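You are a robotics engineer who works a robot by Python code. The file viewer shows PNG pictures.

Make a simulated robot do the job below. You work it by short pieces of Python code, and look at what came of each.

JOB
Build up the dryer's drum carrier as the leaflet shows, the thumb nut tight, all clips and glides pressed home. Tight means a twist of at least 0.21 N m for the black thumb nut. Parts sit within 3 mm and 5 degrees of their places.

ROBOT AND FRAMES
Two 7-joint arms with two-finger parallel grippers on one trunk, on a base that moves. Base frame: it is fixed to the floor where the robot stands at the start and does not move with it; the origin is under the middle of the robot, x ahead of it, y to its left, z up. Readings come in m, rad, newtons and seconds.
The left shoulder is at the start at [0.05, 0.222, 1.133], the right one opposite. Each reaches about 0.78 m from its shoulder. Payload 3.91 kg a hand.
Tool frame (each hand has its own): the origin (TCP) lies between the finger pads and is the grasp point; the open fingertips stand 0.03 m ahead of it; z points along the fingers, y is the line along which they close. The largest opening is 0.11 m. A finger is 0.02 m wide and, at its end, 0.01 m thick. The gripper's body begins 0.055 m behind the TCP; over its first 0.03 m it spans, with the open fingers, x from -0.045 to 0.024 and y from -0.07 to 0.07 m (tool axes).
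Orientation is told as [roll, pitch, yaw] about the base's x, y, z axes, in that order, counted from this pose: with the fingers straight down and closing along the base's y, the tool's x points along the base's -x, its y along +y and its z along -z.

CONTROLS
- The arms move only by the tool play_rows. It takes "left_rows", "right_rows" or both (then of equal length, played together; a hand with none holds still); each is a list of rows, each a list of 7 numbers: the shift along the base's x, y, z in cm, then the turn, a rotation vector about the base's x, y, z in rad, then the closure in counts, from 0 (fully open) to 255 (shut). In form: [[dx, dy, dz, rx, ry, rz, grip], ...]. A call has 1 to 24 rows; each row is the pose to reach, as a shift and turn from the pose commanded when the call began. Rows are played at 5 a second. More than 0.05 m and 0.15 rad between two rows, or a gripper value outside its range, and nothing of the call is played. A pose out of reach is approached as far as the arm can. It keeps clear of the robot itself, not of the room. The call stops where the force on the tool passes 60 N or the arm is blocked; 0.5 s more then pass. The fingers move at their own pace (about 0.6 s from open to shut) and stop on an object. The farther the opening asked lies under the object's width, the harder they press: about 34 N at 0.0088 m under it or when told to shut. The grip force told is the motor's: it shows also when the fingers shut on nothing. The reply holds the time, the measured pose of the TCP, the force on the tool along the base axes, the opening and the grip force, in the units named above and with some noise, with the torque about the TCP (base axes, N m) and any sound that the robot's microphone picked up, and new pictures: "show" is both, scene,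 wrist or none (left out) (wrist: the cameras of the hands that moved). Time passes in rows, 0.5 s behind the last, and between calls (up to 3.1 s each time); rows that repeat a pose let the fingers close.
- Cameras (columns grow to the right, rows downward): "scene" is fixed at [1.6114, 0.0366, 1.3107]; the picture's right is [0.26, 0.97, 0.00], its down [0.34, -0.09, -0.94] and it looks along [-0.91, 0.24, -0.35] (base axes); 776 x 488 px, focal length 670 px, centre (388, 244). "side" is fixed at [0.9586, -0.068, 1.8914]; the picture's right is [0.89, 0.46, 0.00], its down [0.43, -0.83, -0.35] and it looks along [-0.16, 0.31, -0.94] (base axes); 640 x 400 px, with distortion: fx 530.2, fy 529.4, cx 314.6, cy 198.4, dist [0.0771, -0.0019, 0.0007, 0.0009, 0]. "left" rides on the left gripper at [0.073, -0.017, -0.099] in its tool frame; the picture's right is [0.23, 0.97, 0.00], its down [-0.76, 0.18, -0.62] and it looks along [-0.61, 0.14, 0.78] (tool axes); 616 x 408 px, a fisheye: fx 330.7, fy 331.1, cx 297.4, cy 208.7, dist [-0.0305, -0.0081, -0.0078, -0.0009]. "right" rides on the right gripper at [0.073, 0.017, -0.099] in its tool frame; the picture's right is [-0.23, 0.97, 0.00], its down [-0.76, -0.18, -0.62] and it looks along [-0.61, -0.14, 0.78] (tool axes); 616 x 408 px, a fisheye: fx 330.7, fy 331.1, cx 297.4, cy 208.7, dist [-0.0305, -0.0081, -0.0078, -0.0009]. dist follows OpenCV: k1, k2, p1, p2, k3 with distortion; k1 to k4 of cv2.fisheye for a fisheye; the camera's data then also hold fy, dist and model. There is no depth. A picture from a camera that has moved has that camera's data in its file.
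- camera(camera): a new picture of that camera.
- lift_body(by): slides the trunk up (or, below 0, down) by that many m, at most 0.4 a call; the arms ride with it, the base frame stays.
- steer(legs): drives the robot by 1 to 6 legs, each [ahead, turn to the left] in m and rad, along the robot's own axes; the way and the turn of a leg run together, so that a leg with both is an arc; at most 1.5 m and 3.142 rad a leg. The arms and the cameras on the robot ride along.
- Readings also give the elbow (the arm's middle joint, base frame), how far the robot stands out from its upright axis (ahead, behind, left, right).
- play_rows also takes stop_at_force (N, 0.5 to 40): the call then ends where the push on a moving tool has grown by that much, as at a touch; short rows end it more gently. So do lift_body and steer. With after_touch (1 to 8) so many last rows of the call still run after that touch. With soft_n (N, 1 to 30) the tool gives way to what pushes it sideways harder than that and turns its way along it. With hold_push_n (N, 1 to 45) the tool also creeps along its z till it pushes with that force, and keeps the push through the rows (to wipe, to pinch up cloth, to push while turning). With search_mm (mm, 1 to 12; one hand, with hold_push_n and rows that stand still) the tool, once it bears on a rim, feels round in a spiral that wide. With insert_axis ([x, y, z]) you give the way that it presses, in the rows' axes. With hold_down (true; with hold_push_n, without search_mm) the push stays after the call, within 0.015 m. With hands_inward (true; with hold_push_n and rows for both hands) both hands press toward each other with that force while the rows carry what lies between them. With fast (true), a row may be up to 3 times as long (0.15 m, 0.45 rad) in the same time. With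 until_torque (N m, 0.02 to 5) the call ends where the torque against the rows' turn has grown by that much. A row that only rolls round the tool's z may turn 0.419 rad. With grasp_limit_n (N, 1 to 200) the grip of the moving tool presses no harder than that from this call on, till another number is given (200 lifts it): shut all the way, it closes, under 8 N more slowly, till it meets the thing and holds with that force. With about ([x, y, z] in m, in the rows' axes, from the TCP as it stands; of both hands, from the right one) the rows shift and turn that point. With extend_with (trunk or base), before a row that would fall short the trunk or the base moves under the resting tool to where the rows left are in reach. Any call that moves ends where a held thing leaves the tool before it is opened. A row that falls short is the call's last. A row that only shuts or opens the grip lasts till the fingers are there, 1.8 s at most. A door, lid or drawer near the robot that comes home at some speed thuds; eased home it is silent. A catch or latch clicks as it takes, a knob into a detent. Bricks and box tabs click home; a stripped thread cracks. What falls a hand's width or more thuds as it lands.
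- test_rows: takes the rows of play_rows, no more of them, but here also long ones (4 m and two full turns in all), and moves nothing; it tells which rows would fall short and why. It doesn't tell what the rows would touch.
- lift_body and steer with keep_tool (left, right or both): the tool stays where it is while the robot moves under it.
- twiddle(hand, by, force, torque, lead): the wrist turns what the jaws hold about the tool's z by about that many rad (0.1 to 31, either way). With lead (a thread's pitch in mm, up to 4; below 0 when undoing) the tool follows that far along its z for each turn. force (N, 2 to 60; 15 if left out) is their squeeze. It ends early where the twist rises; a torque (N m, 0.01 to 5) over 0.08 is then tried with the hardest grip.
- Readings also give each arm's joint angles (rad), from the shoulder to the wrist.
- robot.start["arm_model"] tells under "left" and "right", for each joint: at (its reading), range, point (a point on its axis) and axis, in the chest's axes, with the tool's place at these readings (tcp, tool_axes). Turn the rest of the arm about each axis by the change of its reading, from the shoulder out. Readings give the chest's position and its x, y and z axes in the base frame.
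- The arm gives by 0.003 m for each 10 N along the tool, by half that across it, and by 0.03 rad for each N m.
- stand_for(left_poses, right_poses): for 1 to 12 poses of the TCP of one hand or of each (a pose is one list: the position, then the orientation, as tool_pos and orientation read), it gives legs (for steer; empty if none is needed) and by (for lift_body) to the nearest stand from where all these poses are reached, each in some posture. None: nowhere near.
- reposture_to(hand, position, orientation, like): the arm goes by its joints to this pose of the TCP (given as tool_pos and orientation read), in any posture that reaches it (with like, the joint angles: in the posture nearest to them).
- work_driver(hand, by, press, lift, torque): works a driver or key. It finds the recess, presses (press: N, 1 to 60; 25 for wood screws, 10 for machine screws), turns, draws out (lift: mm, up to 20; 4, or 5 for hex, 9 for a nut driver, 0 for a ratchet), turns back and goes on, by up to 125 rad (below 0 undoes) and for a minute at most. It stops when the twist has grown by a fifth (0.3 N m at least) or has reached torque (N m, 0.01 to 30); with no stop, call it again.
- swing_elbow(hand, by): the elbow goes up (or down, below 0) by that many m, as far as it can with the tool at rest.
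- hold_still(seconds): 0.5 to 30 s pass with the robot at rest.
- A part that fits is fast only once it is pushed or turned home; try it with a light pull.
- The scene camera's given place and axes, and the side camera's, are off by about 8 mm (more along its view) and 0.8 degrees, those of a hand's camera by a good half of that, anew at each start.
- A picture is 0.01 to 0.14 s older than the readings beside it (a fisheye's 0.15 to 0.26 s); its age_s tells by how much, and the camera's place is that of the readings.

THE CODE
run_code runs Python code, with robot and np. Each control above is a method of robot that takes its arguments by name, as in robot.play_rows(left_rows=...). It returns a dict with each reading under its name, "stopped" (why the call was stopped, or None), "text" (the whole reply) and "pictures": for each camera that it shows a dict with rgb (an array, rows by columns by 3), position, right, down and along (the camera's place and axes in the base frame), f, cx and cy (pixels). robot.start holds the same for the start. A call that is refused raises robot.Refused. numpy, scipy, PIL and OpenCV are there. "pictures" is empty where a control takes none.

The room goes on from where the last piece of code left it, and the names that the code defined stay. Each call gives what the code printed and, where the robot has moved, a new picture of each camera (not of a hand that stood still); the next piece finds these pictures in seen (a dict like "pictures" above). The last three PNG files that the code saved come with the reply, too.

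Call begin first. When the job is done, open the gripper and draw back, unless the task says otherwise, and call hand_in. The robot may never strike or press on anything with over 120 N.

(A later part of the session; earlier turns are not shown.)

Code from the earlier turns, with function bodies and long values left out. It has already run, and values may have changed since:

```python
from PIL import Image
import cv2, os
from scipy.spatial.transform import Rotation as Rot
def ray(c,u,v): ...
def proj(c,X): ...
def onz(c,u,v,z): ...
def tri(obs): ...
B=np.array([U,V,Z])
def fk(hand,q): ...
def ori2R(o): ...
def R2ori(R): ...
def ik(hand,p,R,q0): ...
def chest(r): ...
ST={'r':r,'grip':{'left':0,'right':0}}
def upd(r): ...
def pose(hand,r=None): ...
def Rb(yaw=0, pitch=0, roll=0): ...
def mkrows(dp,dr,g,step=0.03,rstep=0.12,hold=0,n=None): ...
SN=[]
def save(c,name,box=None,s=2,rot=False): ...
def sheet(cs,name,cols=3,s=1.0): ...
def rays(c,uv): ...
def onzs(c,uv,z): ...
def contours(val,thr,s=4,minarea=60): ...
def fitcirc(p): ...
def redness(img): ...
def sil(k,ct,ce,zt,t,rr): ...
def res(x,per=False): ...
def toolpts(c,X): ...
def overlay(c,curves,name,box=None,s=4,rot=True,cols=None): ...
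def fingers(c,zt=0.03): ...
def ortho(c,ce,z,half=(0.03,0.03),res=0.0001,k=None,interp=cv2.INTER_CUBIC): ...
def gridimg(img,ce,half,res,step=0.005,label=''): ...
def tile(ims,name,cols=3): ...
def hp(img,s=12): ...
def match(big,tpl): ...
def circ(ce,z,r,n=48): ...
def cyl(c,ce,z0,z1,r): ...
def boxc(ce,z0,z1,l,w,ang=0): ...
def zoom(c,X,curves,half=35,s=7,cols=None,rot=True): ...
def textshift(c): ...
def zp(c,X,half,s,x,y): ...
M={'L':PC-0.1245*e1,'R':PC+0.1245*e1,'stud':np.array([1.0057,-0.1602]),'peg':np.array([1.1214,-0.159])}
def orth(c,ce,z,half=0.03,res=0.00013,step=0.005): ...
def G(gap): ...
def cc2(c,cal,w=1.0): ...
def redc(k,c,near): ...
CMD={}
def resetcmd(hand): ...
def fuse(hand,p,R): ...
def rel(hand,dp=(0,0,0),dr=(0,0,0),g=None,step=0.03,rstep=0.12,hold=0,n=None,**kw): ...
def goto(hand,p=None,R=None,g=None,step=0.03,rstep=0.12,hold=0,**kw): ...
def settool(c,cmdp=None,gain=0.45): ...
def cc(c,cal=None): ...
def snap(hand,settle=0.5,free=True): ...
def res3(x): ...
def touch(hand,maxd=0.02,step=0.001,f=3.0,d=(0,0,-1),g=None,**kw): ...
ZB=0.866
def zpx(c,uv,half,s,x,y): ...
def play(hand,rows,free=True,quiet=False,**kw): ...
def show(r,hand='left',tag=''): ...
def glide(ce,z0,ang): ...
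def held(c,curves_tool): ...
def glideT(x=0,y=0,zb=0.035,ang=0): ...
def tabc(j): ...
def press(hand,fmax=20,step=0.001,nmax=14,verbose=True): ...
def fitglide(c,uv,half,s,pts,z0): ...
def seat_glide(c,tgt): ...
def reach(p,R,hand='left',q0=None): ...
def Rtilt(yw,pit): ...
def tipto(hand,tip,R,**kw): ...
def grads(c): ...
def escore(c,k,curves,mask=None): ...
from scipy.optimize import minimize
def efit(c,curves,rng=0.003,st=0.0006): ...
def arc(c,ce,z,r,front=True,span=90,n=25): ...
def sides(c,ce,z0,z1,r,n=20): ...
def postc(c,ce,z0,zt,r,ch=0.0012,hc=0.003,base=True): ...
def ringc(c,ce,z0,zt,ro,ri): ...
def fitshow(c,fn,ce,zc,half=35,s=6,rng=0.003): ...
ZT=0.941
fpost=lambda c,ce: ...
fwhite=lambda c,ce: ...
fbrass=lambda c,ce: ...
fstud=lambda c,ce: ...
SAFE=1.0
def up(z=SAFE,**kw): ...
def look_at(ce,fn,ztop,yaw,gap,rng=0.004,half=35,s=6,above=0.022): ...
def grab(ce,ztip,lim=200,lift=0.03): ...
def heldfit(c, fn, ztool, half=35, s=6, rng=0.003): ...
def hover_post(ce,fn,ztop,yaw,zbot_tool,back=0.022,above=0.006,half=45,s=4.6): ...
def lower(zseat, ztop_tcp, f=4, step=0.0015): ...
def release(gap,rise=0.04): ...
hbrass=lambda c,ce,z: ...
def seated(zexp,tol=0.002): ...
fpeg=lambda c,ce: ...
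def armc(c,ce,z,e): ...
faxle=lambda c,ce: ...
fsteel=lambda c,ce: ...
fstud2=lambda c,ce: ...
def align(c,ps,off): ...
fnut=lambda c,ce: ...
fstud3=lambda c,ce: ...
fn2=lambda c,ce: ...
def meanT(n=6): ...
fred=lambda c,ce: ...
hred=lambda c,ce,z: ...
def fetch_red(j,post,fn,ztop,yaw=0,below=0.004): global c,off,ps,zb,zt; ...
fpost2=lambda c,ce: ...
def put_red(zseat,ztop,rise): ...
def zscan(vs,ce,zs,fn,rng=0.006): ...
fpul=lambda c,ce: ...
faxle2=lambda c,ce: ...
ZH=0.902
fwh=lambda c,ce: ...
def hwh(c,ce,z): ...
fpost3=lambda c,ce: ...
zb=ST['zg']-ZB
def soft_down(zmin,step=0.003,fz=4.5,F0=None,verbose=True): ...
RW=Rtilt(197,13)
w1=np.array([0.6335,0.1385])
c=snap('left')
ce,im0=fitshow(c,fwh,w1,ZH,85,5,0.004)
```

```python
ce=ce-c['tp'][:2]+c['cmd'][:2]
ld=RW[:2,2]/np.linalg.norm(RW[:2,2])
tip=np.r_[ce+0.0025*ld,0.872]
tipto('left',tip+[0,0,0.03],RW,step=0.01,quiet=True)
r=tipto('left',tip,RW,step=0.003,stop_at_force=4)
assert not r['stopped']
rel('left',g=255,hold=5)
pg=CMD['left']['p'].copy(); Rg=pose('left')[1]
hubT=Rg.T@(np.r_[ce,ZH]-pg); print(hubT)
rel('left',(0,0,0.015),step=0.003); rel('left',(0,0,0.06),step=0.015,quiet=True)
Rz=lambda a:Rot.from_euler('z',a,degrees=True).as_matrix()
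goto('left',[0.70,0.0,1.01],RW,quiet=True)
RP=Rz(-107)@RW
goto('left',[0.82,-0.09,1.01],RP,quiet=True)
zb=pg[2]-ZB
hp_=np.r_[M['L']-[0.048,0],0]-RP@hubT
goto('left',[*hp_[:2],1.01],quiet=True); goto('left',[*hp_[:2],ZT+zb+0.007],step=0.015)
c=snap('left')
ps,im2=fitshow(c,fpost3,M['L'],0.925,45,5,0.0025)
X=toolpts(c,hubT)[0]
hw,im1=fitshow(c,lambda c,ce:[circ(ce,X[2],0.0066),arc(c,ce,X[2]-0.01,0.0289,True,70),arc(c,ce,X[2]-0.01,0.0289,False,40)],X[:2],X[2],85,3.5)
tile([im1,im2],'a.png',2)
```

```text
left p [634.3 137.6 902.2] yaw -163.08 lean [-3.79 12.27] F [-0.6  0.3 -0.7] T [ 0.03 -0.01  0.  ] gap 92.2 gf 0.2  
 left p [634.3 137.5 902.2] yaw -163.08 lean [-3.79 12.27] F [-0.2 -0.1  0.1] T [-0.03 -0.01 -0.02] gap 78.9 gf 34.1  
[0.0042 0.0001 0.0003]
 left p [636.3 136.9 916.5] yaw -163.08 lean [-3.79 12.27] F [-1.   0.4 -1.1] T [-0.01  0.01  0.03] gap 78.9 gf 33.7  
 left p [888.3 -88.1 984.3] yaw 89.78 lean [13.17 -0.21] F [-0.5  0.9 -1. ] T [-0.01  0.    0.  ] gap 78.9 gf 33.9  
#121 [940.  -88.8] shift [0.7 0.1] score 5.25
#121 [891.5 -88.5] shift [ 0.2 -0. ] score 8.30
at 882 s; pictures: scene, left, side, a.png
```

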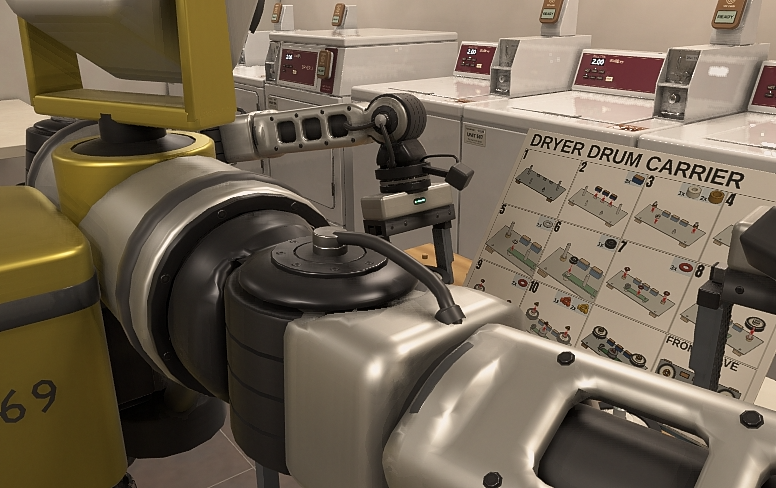

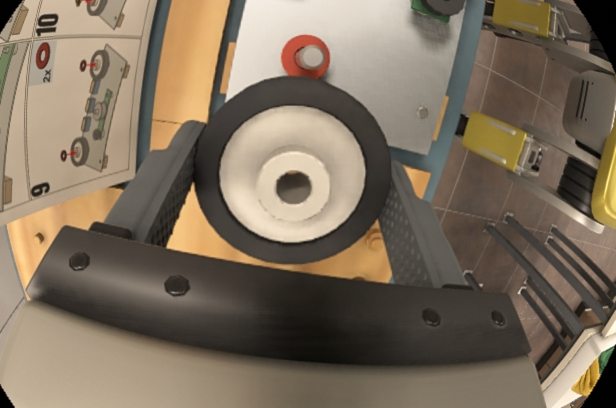

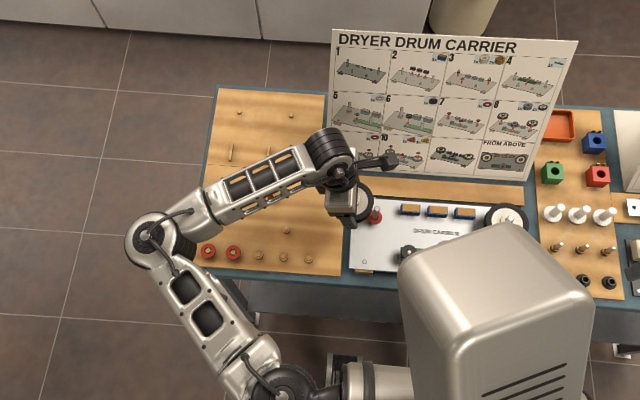

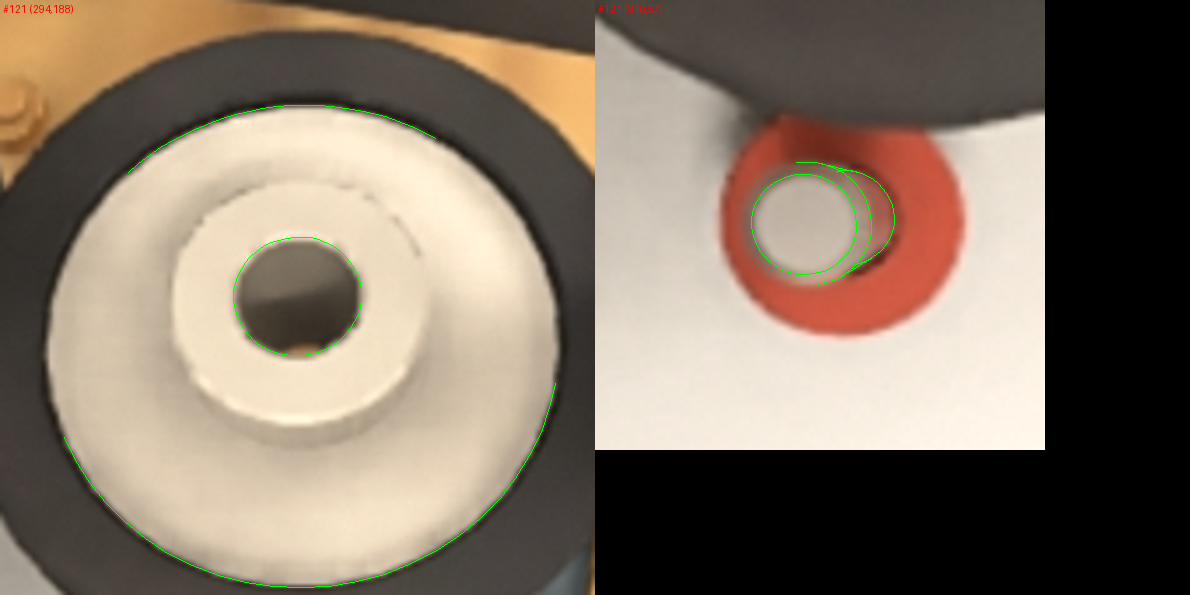

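```python
rel('left',[*(ps-hw+[0.0004,0]),0],n=4,quiet=True)
rel('left',(0,0,-0.005),n=2,quiet=True)
F=soft_down(0.891+zb-0.005,step=0.0025,verbose=True); print('expected',0.891+zb)
```

```text
cmd [936.  -89.1 975.9] z 975.9 [ 0.4  0.  -0.8] 
  cmd [936.  -89.1 973.4] z 973.2 [ 0.4  0.2 -0.8] 
  cmd [936.  -89.1 970.9] z 971.7 [-0.1  0.3 -1. ] 
  cmd [936.  -89.1 968.4] z 968.6 [ 0.1  0.  -1.2] 
  cmd [936.  -89.1 965.9] z 966.4 [-0.3  0.3 -0.6] 
  cmd [936.  -89.1 963.4] z 964.0 [ 0.2  0.  -0.9] 
  cmd [936.  -89.1 960.9] z 959.8 [ 0.8  0.7 -1. ] 
  cmd [936.1 -89.  958.4] z 958.6 [-0.1  0.3 -1.1] 
  cmd [936.1 -89.  955.9] z 956.4 [ 0.4  0.  -1.5] 
  cmd [936.1 -89.  953.4] z 953.3 [-0.1  0.4 -0.7] 
  cmd [936.1 -89.  950.9] z 950.4 [-0.1  0.6 -1.2] 
  cmd [936.1 -89.  948.4] z 948.6 [ 0.4 -0.2 -1.2] 
  cmd [936.1 -89.  945.9] z 946.3 [ 0.1  0.5 -1. ] 
  cmd [936.1 -89.  943.4] z 943.1 [ 0.2 -0.3 -1.4] 
  cmd [936.1 -89.  940.9] z 941.2 [ 0.5  0.8 -0.7] 
  cmd [936.1 -88.8 938.4] z 937.3 [ 0.2  0.3 -1.2] 
  cmd [936.1 -88.8 935.9] z 936.0 [-0.   0.4 -1.1] 
  cmd [936.1 -88.8 933.4] z 934.6 [ 0.2 -0.1 -0.8] 
  cmd [936.1 -88.8 930.9] z 931.5 [ 0.2  0.1 -1. ] 
  cmd [936.1 -88.8 929.9] z 929.7 [-0.1  0.4 -1.4] 
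  cmd [936.1 -88.8 928.9] z 927.7 [-0.2  0.2 -1.2] 
  cmd [936.1 -88.8 927.9] z 927.7 [-0.1  0.  -0.6] 
  cmd [936.1 -88.8 926.9] z 927.7 [-0.1 -0.1  2.2] 
  cmd [936.1 -88.8 925.9] z 927.7 [-0.2 -0.3  4.8] 
expected 0.9263279917492013
at 905 s; pictures: scene, left, side
```

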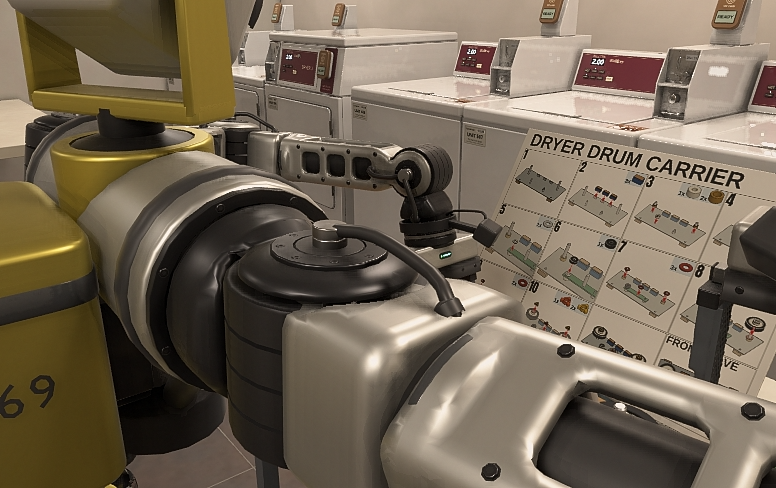

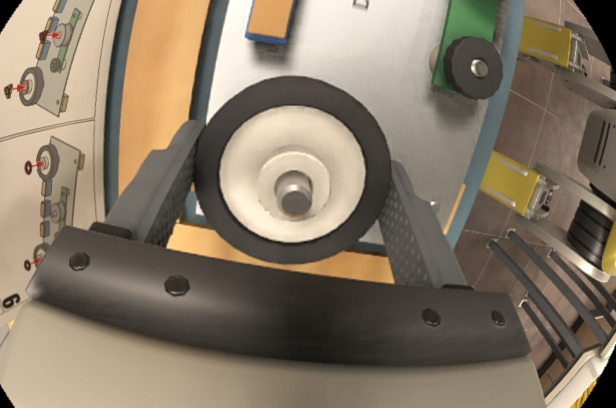

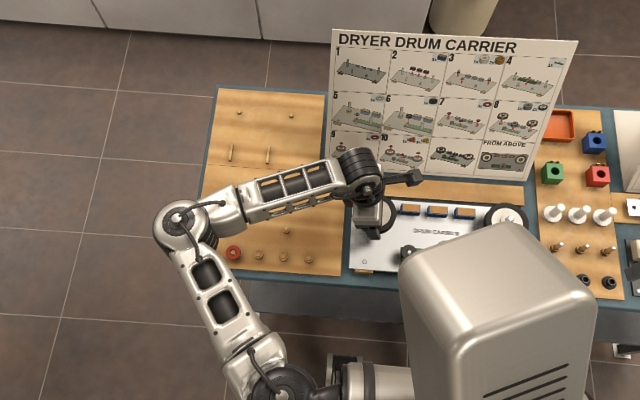

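```python
rel('left',(0,0,0.0022),n=2,free=False,quiet=True)
release(0.092,0.06)
up(1.01); goto('left',[0.85,-0.12,1.01],Rb(90),quiet=True)
ZHT=0.9285
fpost4=lambda c,ce:postc(c,ce,ZHT,ZT,0.006)
fetch_red(1,M['L'],fpost4,ZT)
```

```text
#122 [ 666.2 -179.9] shift [0.8 0.2] score 4.42
 left p [ 666.6 -181.1  902.1] yaw 89.77 lean [-0.06  0.06] F [-0.   0.1 -0. ] T [-0.01  0.03  0.01] gap 29.3 gf 20.3  
 left p [ 666.1 -180.9  943.7] yaw 89.77 lean [-0.06  0.17] F [-0.5 -0.3  0.2] T [ 0.04  0.01 -0.01] gap 29.3 gf 20.2  
#123 [940.4 -90.1] shift [ 1.1 -1.2] score 4.43
held offset (tool mm) [-0.65  0.31 26.07] score 5.95
at 926 s; pictures: scene, left, side, a.png
```

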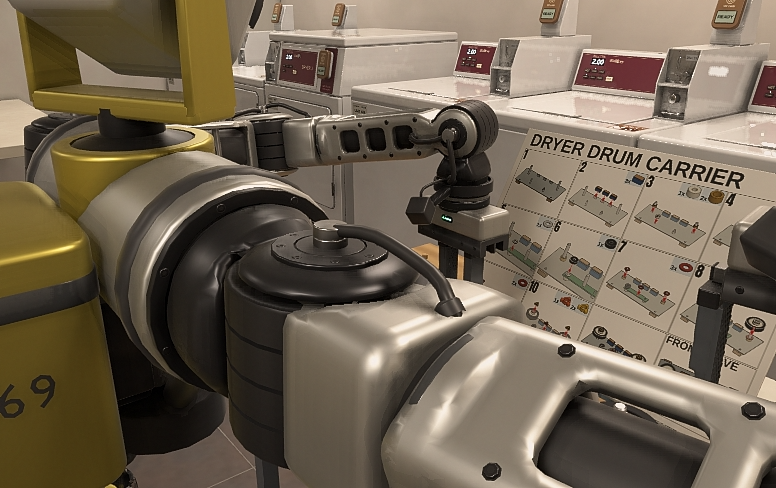

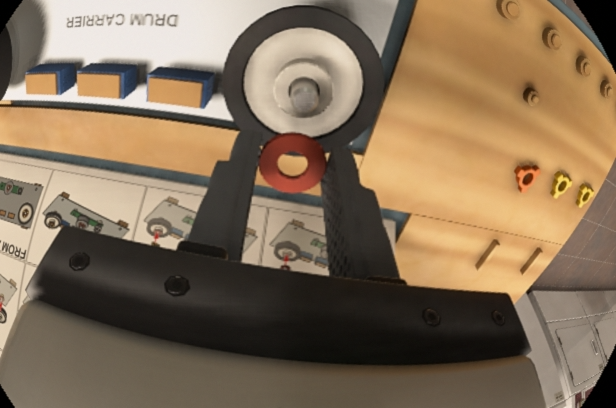

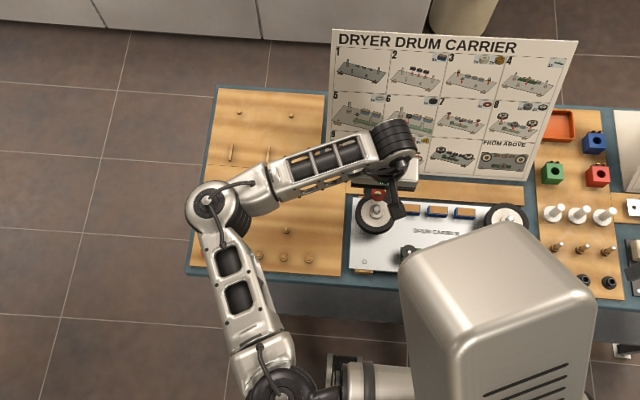

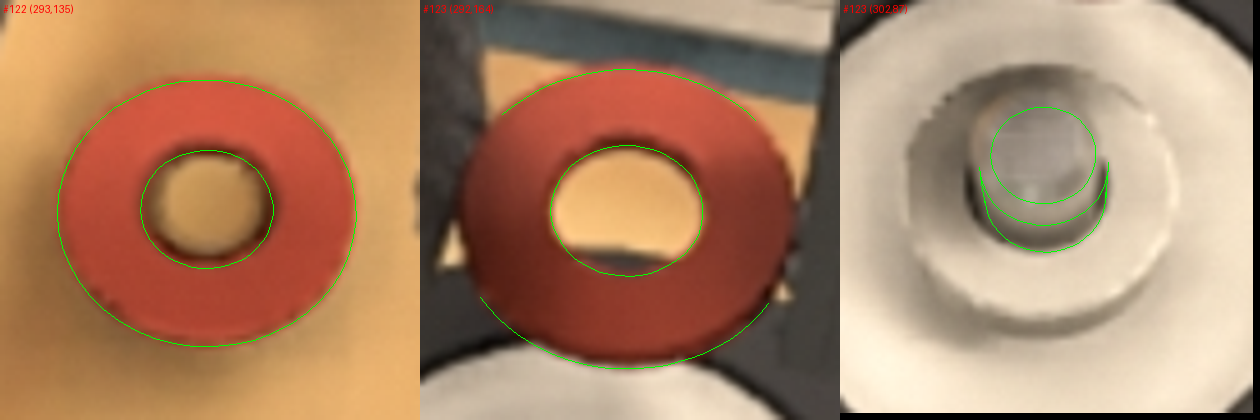

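```python
fpost5=lambda c,ce:[arc(c,ce,ZHT-0.010,0.0289,True,110),circ(ce,ZT,0.0048),arc(c,ce,ZT-0.003,0.006,False,100)]
ps,im=fitshow(c,fpost5,M['L'],0.93,70,5,0.002); im.save('b.png')
if np.linalg.norm(ps-[0.9396,-0.0886])<0.0012:
    if put_red(ZHT,ZT,0.03):
        fetch_red(0,M['R'],fpost5,ZT)
```

```text
#123 [939.5 -89.6] shift [ 0.2 -0.7] score 6.86
 left p [940.6 -89.2 963. ] yaw -0.03 lean [0.   0.11] F [1.8 2.5 0.9] T [0.06 0.01 0.  ] gap 29.3 gf 20.0  
 left p [940.5 -89.1 955.8] yaw -0.03 lean [0.11 0.23] F [0.4 0.9 0.7] T [ 0.02 -0.02 -0.01] gap 29.3 gf 20.4 STOP stopped in row 14 (left hand): the force on the tool changed by as much as was asked; the commanded pose now lies on the row's line, as far along as the tool go 
z 955.8 expected 956.4
#124 [ 615.3 -180.7] shift [-0.5 -0.3] score 4.42
 left p [ 616.3 -180.6  901. ] yaw 90.22 lean [0.06 0.06] F [-0.1  0.  -0. ] T [ 0.    0.01 -0.01] gap 29.1 gf 19.4  
 left p [ 616.6 -181.9  942.5] yaw 90.22 lean [-0.06  0.17] F [-0.6  0.3 -0.3] T [ 0.    0.   -0.03] gap 29.1 gf 19.8  
#125 [1190.1  -87.9] shift [ 1.1 -1.3] score 7.16
held offset (tool mm) [-0.25  0.36 25.95] score 5.56
at 955 s; pictures: scene, left, side, b.png, a.png
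```

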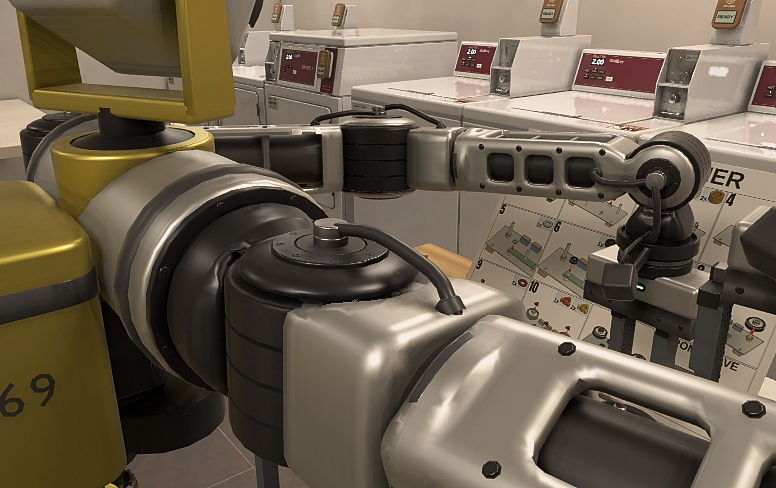

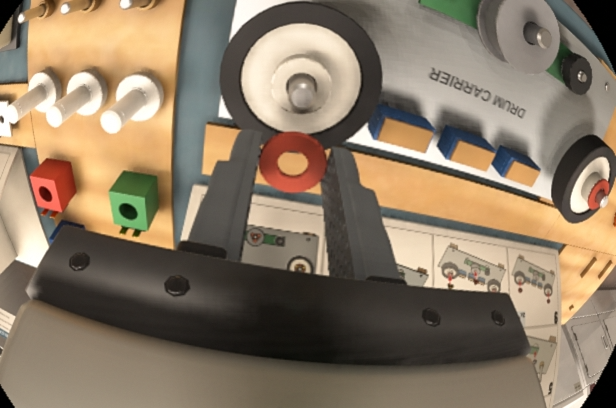

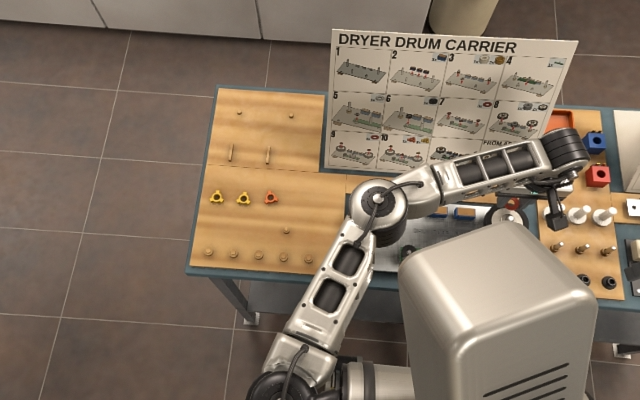

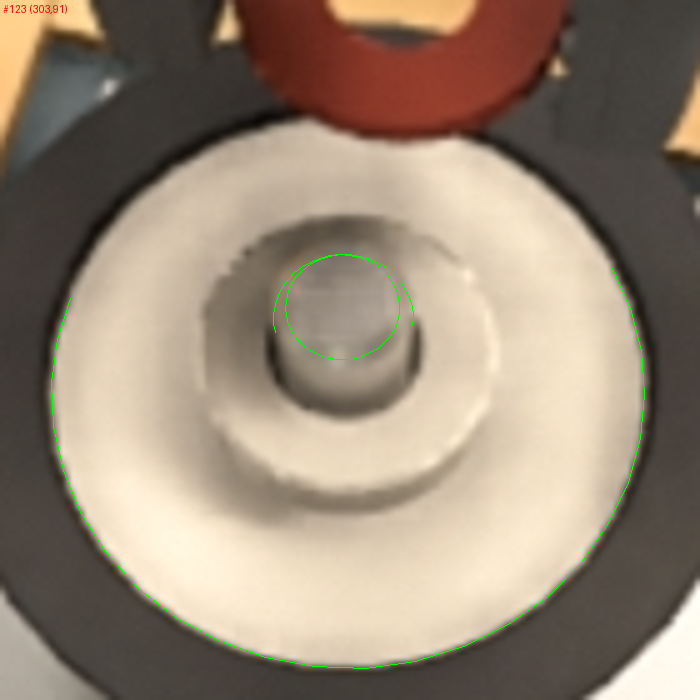

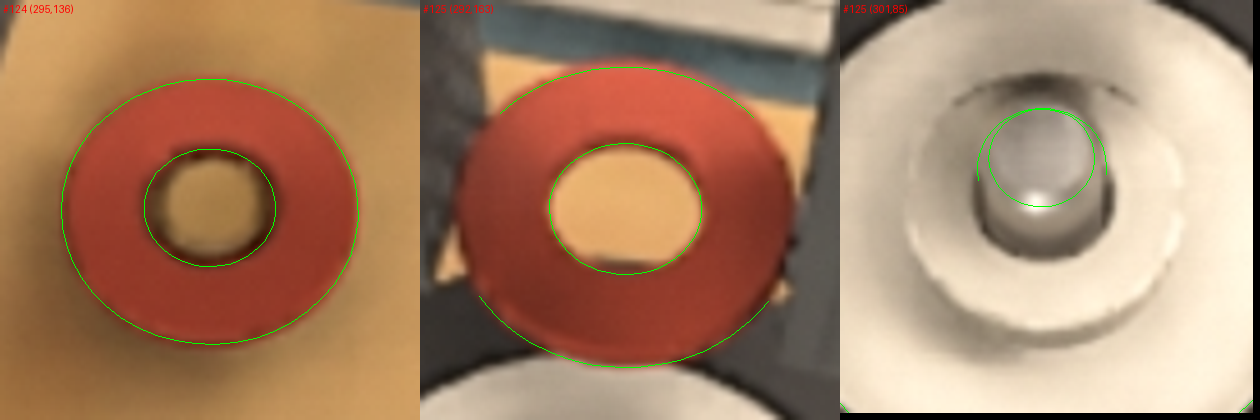

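```python
ps=ps+[0,0.001]
if put_red(ZHT,ZT,0.03):
    up(); goto('left',[0.9,-0.1,SAFE],Rb(10),quiet=True)
    goto('left',[0.675,-0.045,SAFE],Rb(10),g=0,quiet=True)
    goto('left',[0.675,-0.04,0.93],step=0.02,quiet=True); K1=snap('left')
    goto('left',[0.675,-0.10,0.95],Rb(10,25),quiet=True); K2=snap('left')
    goto('left',[0.675,-0.06,0.96],Rb(100),quiet=True)
    goto('left',[0.675,-0.07,0.93],Rb(190),quiet=True); K3=snap('left')
    tile([gridimg(ortho(c_,(0.675,-0.05),0.873,(0.075,0.022),0.00011),(0.675,-0.05),(0.075,0.022),0.00011,0.01,str(c_['id'])) for c_ in (K1,K3)],'a.png',1)
    save(K2,'b.png',(200,100,420,220),6,True)
```

```text
left p [1190.6  -87.5  965.8] yaw -0.03 lean [-0.29 -0.06] F [ 0.4  0.1 -0.1] T [0.01 0.01 0.  ] gap 29.1 gf 20.4 STOP stopped in row 20 (left hand): the force on the tool changed by as much as was asked; the commanded pose now lies on the row's line, as far along as the tool go 
z 965.8 expected 956.2
at 961 s; pictures: scene, left, side
```

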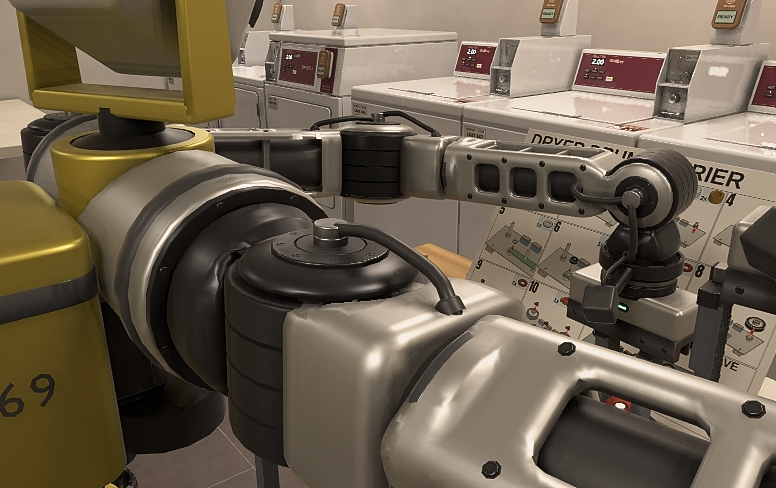

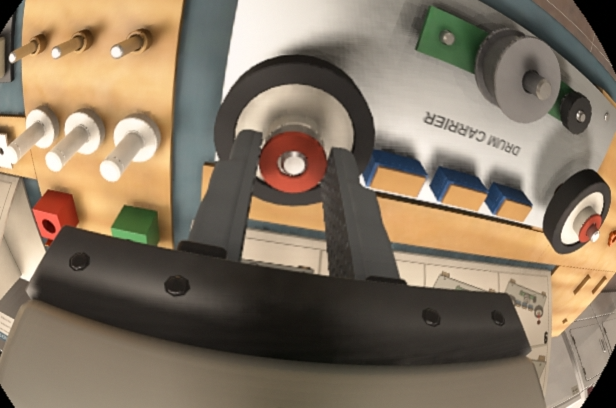

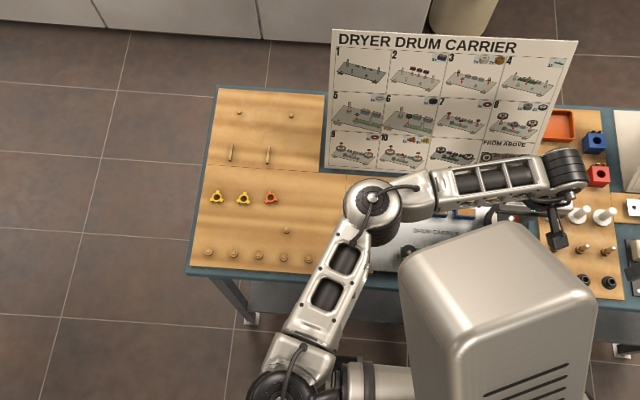

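```python
F=soft_down(ZHT+zb-0.004,step=0.001,fz=3.5)
c=snap('left',free=False); zoom(c,toolpts(c,[0,0,0.025]),[],50,6).save('a.png'); print(c['meas'])
```

```text
cmd [1191.2  -88.2  964.8] z 965.5 [-0.7  0.4  2.4] 
  cmd [1191.   -88.2  963.8] z 965.4 [-1.7  1.2  4.7] 
[ 1.1909 -0.0879  0.9637]
at 963 s; pictures: scene, side, a.png
```

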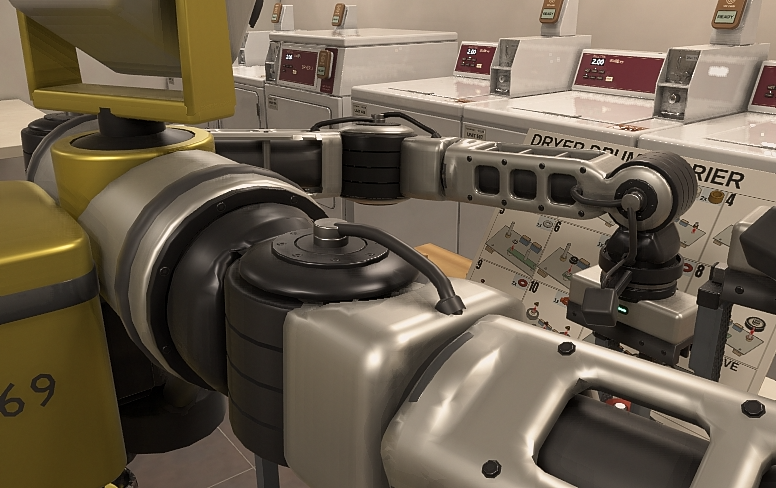

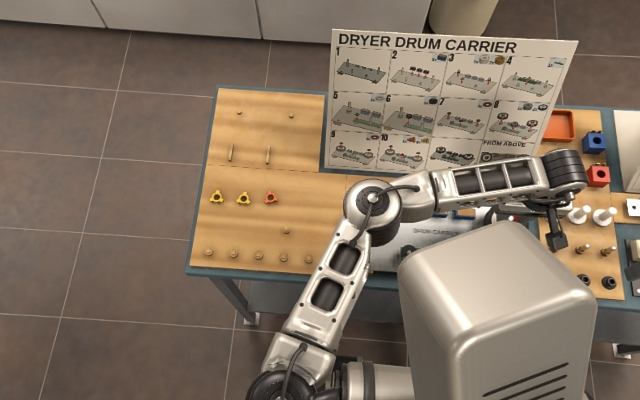

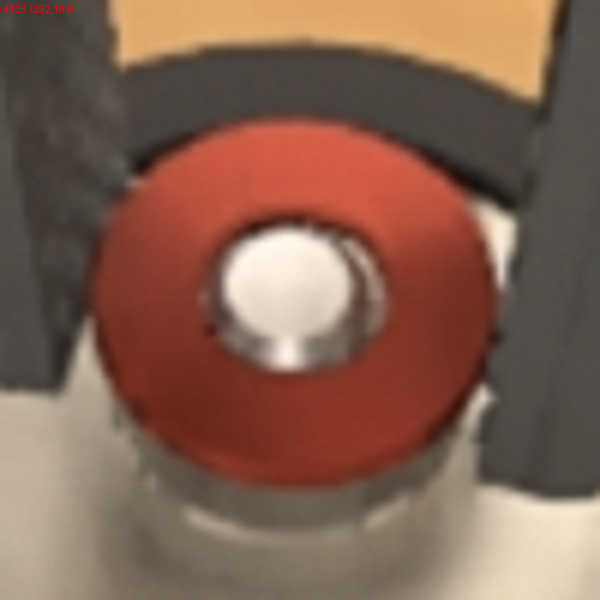

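```python
rel('left',(0,0,0.003),n=2,free=False,quiet=True)
rel('left',(-0.0008,0.0004,0),n=2,free=False,quiet=True)
F=soft_down(ZHT+zb-0.004,step=0.001,fz=3.5)
c=snap('left',free=False); zoom(c,toolpts(c,[0,0,0.025]),[],50,6).save('a.png'); print(c['meas'])
```

```text
cmd [1190.2  -87.8  965.8] z 966.2 [-0.   0.   0.3] 
  cmd [1190.2  -87.8  964.8] z 965.7 [-0.5  0.3  2.1] 
  cmd [1190.2  -87.8  963.8] z 964.0 [-0.4  0.2  0. ] 
  cmd [1190.2  -87.8  962.8] z 963.1 [ 0.1 -0.1 -0. ] 
  cmd [1190.2  -87.8  961.8] z 963.0 [ 0.1  0.2 -0.1] 
  cmd [1190.2  -87.8  960.8] z 960.1 [ 0.1  0.2 -0.2] 
  cmd [1190.2  -87.8  959.8] z 959.1 [-0.1  0.4 -0.2] 
  cmd [1190.2  -87.8  958.8] z 959.1 [ 0.2 -0.1  0. ] 
  cmd [1190.2  -87.8  957.8] z 959.0 [-0.2 -0.4 -0.2] 
  cmd [1190.2  -87.8  956.8] z 957.9 [ 0.2  0.2 -0.3] 
  cmd [1190.2  -87.8  955.8] z 956.1 [-0.1  0.1 -0.2] 
  cmd [1190.2  -87.8  954.8] z 954.9 [-0.2  0.1  2.5] 
  cmd [1190.2  -87.8  953.8] z 954.9 [0.1 0.  2.6] 
  cmd [1190.2  -87.8  952.8] z 954.8 [0.1 0.5 4.8] 
[ 1.1904 -0.0881  0.9542]
at 977 s; pictures: scene, left, side, a.png
```

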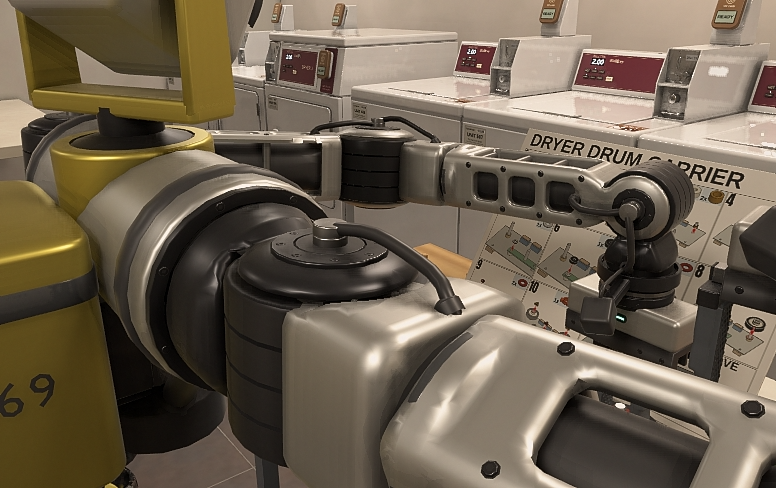

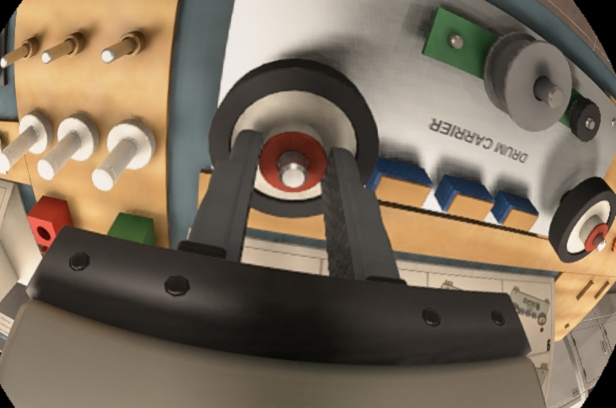

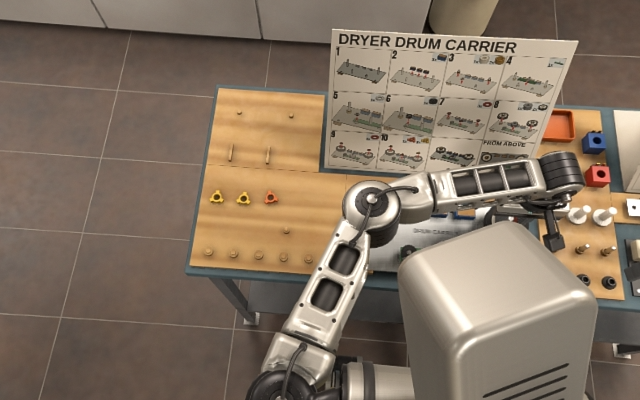

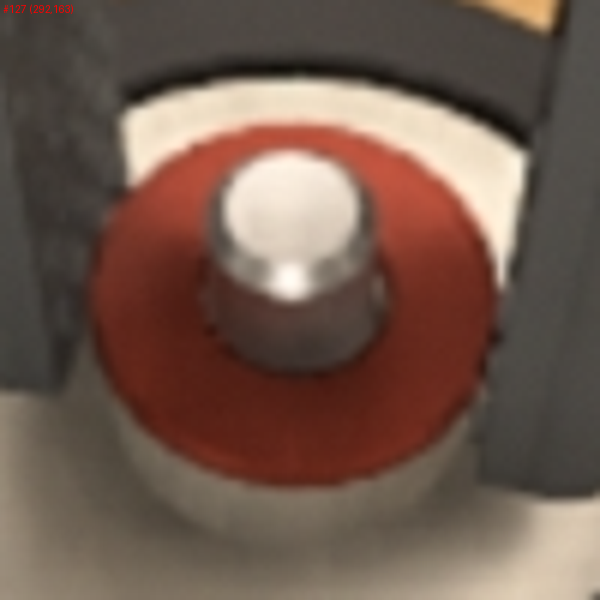

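```python
rel('left',(0,0,0.002),n=2,free=False,quiet=True)
release(0.04,0.03)
up(); goto('left',[0.9,-0.1,SAFE],Rb(10),quiet=True)
goto('left',[0.675,-0.045,SAFE],Rb(10),g=0,quiet=True)
goto('left',[0.675,-0.03,0.93],step=0.02,quiet=True); K1=snap('left')
goto('left',[0.675,-0.08,0.95],Rb(10,25),quiet=True); K2=snap('left')
goto('left',[0.675,-0.06,0.96],Rb(100),quiet=True)
goto('left',[0.675,-0.075,0.93],Rb(190),quiet=True); K3=snap('left')
tile([gridimg(ortho(c_,(0.675,-0.055),0.873,(0.075,0.022),0.00011),(0.675,-0.055),(0.075,0.022),0.00011,0.01,str(c_['id'])) for c_ in (K1,K3)],'a.png',1)
save(K2,'b.png',(200,90,420,210),6,True)
```

```text
at 995 s; pictures: scene, left, side, a.png, b.png
```

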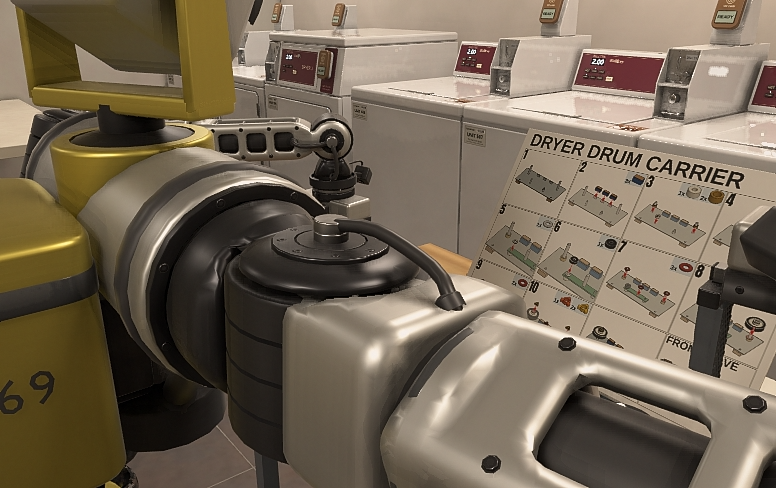

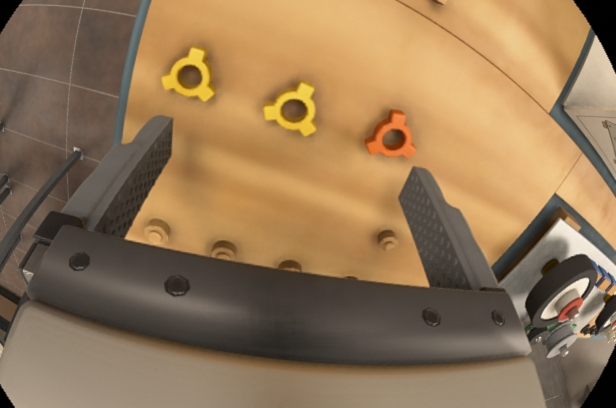

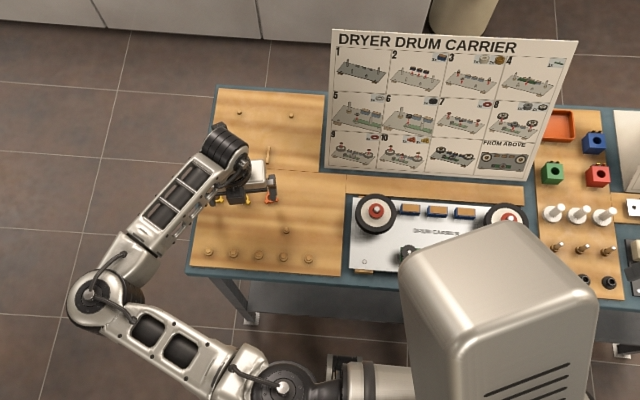

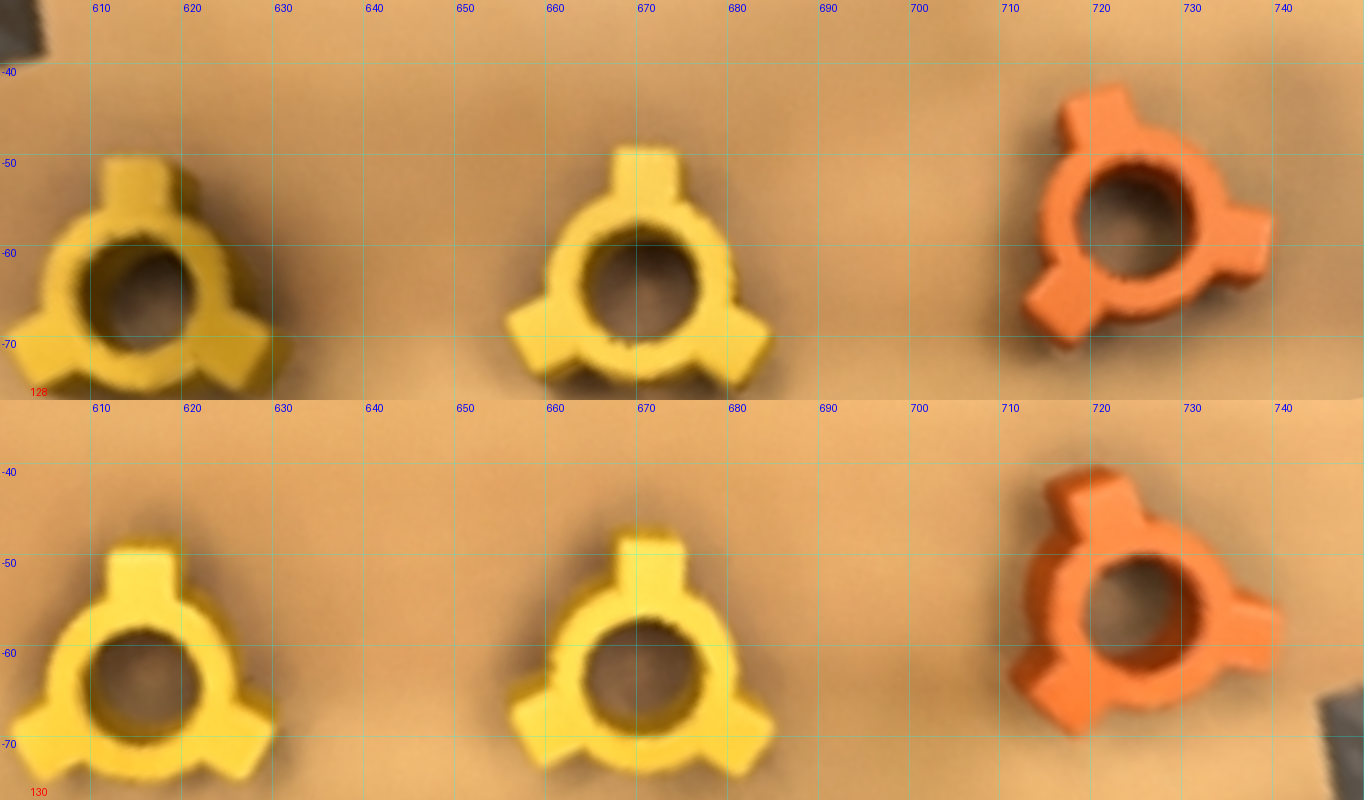

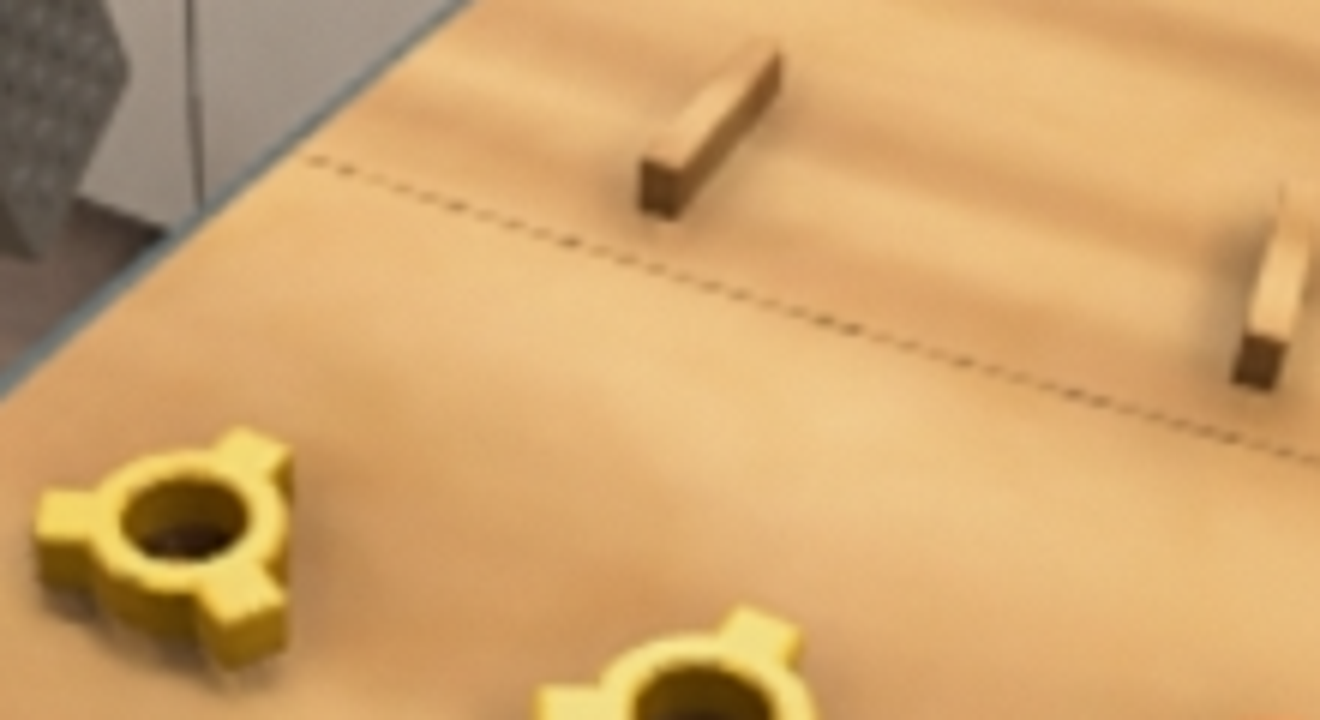

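```python
def leafview(c,u0,u1,s0,s1,res=0.0001):
    k=cc(c); nu=int((u1-u0)/res); ns=int((s1-s0)/res)
    uu,ss=np.meshgrid(u0+np.arange(nu)*res,s1-np.arange(ns)*res)
    X=np.c_[uu.ravel(),0.026+0.495*ss.ravel(),0.866+0.869*ss.ravel()]
    uv=proj(k,X).astype(np.float32)
    return Image.fromarray(cv2.remap(c['rgb'],uv[:,0].reshape(ns,nu),uv[:,1].reshape(ns,nu),cv2.INTER_CUBIC))
tile([leafview(c_,1.135,1.26,0.015,0.08,0.00009) for c_ in (SN[0],SN[119])],'a.png',1)
def clipc(ce,z,ang,hole=True):
    out=[circ(ce,z,0.0064)] if hole else []
    for a in np.radians(ang+np.array([0,120,240])):
        e=np.array([np.cos(a),np.sin(a)]); n=np.array([-e[1],e[0]]); ce=np.array(ce); w=0.00375
        L=lambda p,q:np.c_[np.linspace(p,q,8),np.full(8,z)]
        out+=[L(ce+0.0098*e+w*n,ce+0.015*e+w*n),L(ce+0.015*e+w*n,ce+0.015*e-w*n),L(ce+0.015*e-w*n,ce+0.0098*e-w*n)]
        b=a+np.radians(np.linspace(22,98,12)); out.append(np.c_[ce[0]+0.0104*np.cos(b),ce[1]+0.0104*np.sin(b),np.full(12,z)])
    return out
def clipfit(c,ce,z,ang,rng=0.002):
    d,sc=efit(c,clipc(ce,z,ang),rng,0.001); k=cc(c)
    f=lambda x:-escore(c,k,clipc(np.array(ce)+x[:2]*1e-3,z,ang+x[2]*4))
    x0=np.r_[d*1e3,0]; s=minimize(f,x0,method='Nelder-Mead',options=dict(xatol=0.02,fatol=1e-4,initial_simplex=x0+np.r_[np.zeros((1,3)),0.3*np.eye(3)]))
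    return np.array(ce)+s.x[:2]*1e-3,ang+s.x[2]*4,-s.fun
CL={'y1':((0.6153,-0.0647),90),'y2':((0.6706,-0.0638),88.5),'o':((0.7255,-0.057),108.5)}
for z in (0.871,0.8725,0.874):
    for n,(ce,a) in CL.items():
        o=[clipfit(c_,ce,z,a) for c_ in (K1,K3)]; print(z,n,[((x[0]*1e3).round(1).tolist(),round(x[1],1),round(x[2],2)) for x in o])
```

```text
0.871 y1 [([614.0, -65.1], np.float64(90.4), np.float64(5.79)), ([615.1, -65.3], np.float64(90.4), np.float64(5.89))]
0.871 y2 [([670.0, -63.9], np.float64(87.4), np.float64(5.97)), ([671.2, -64.3], np.float64(86.9), np.float64(5.7))]
0.871 o [([725.4, -56.6], np.float64(109.4), np.float64(5.21)), ([726.6, -57.2], np.float64(108.6), np.float64(5.01))]
0.8725 y1 [([614.8, -65.3], np.float64(90.6), np.float64(5.81)), ([615.4, -64.8], np.float64(90.1), np.float64(5.93))]
0.8725 y2 [([670.3, -64.2], np.float64(87.3), np.float64(5.96)), ([671.0, -63.7], np.float64(86.9), np.float64(5.73))]
0.8725 o [([725.1, -57.0], np.float64(109.4), np.float64(5.21)), ([725.9, -56.8], np.float64(108.5), np.float64(5.03))]
0.874 y1 [([615.6, -65.7], np.float64(90.7), np.float64(5.79)), ([615.8, -64.3], np.float64(90.2), np.float64(5.91))]
0.874 y2 [([670.6, -64.5], np.float64(87.3), np.float64(5.91)), ([670.8, -63.2], np.float64(86.9), np.float64(5.72))]
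0.874 o [([724.9, -57.4], np.float64(109.5), np.float64(5.18)), ([725.1, -56.4], np.float64(108.6), np.float64(5.04))]
at 995 s; pictures: a.png
```

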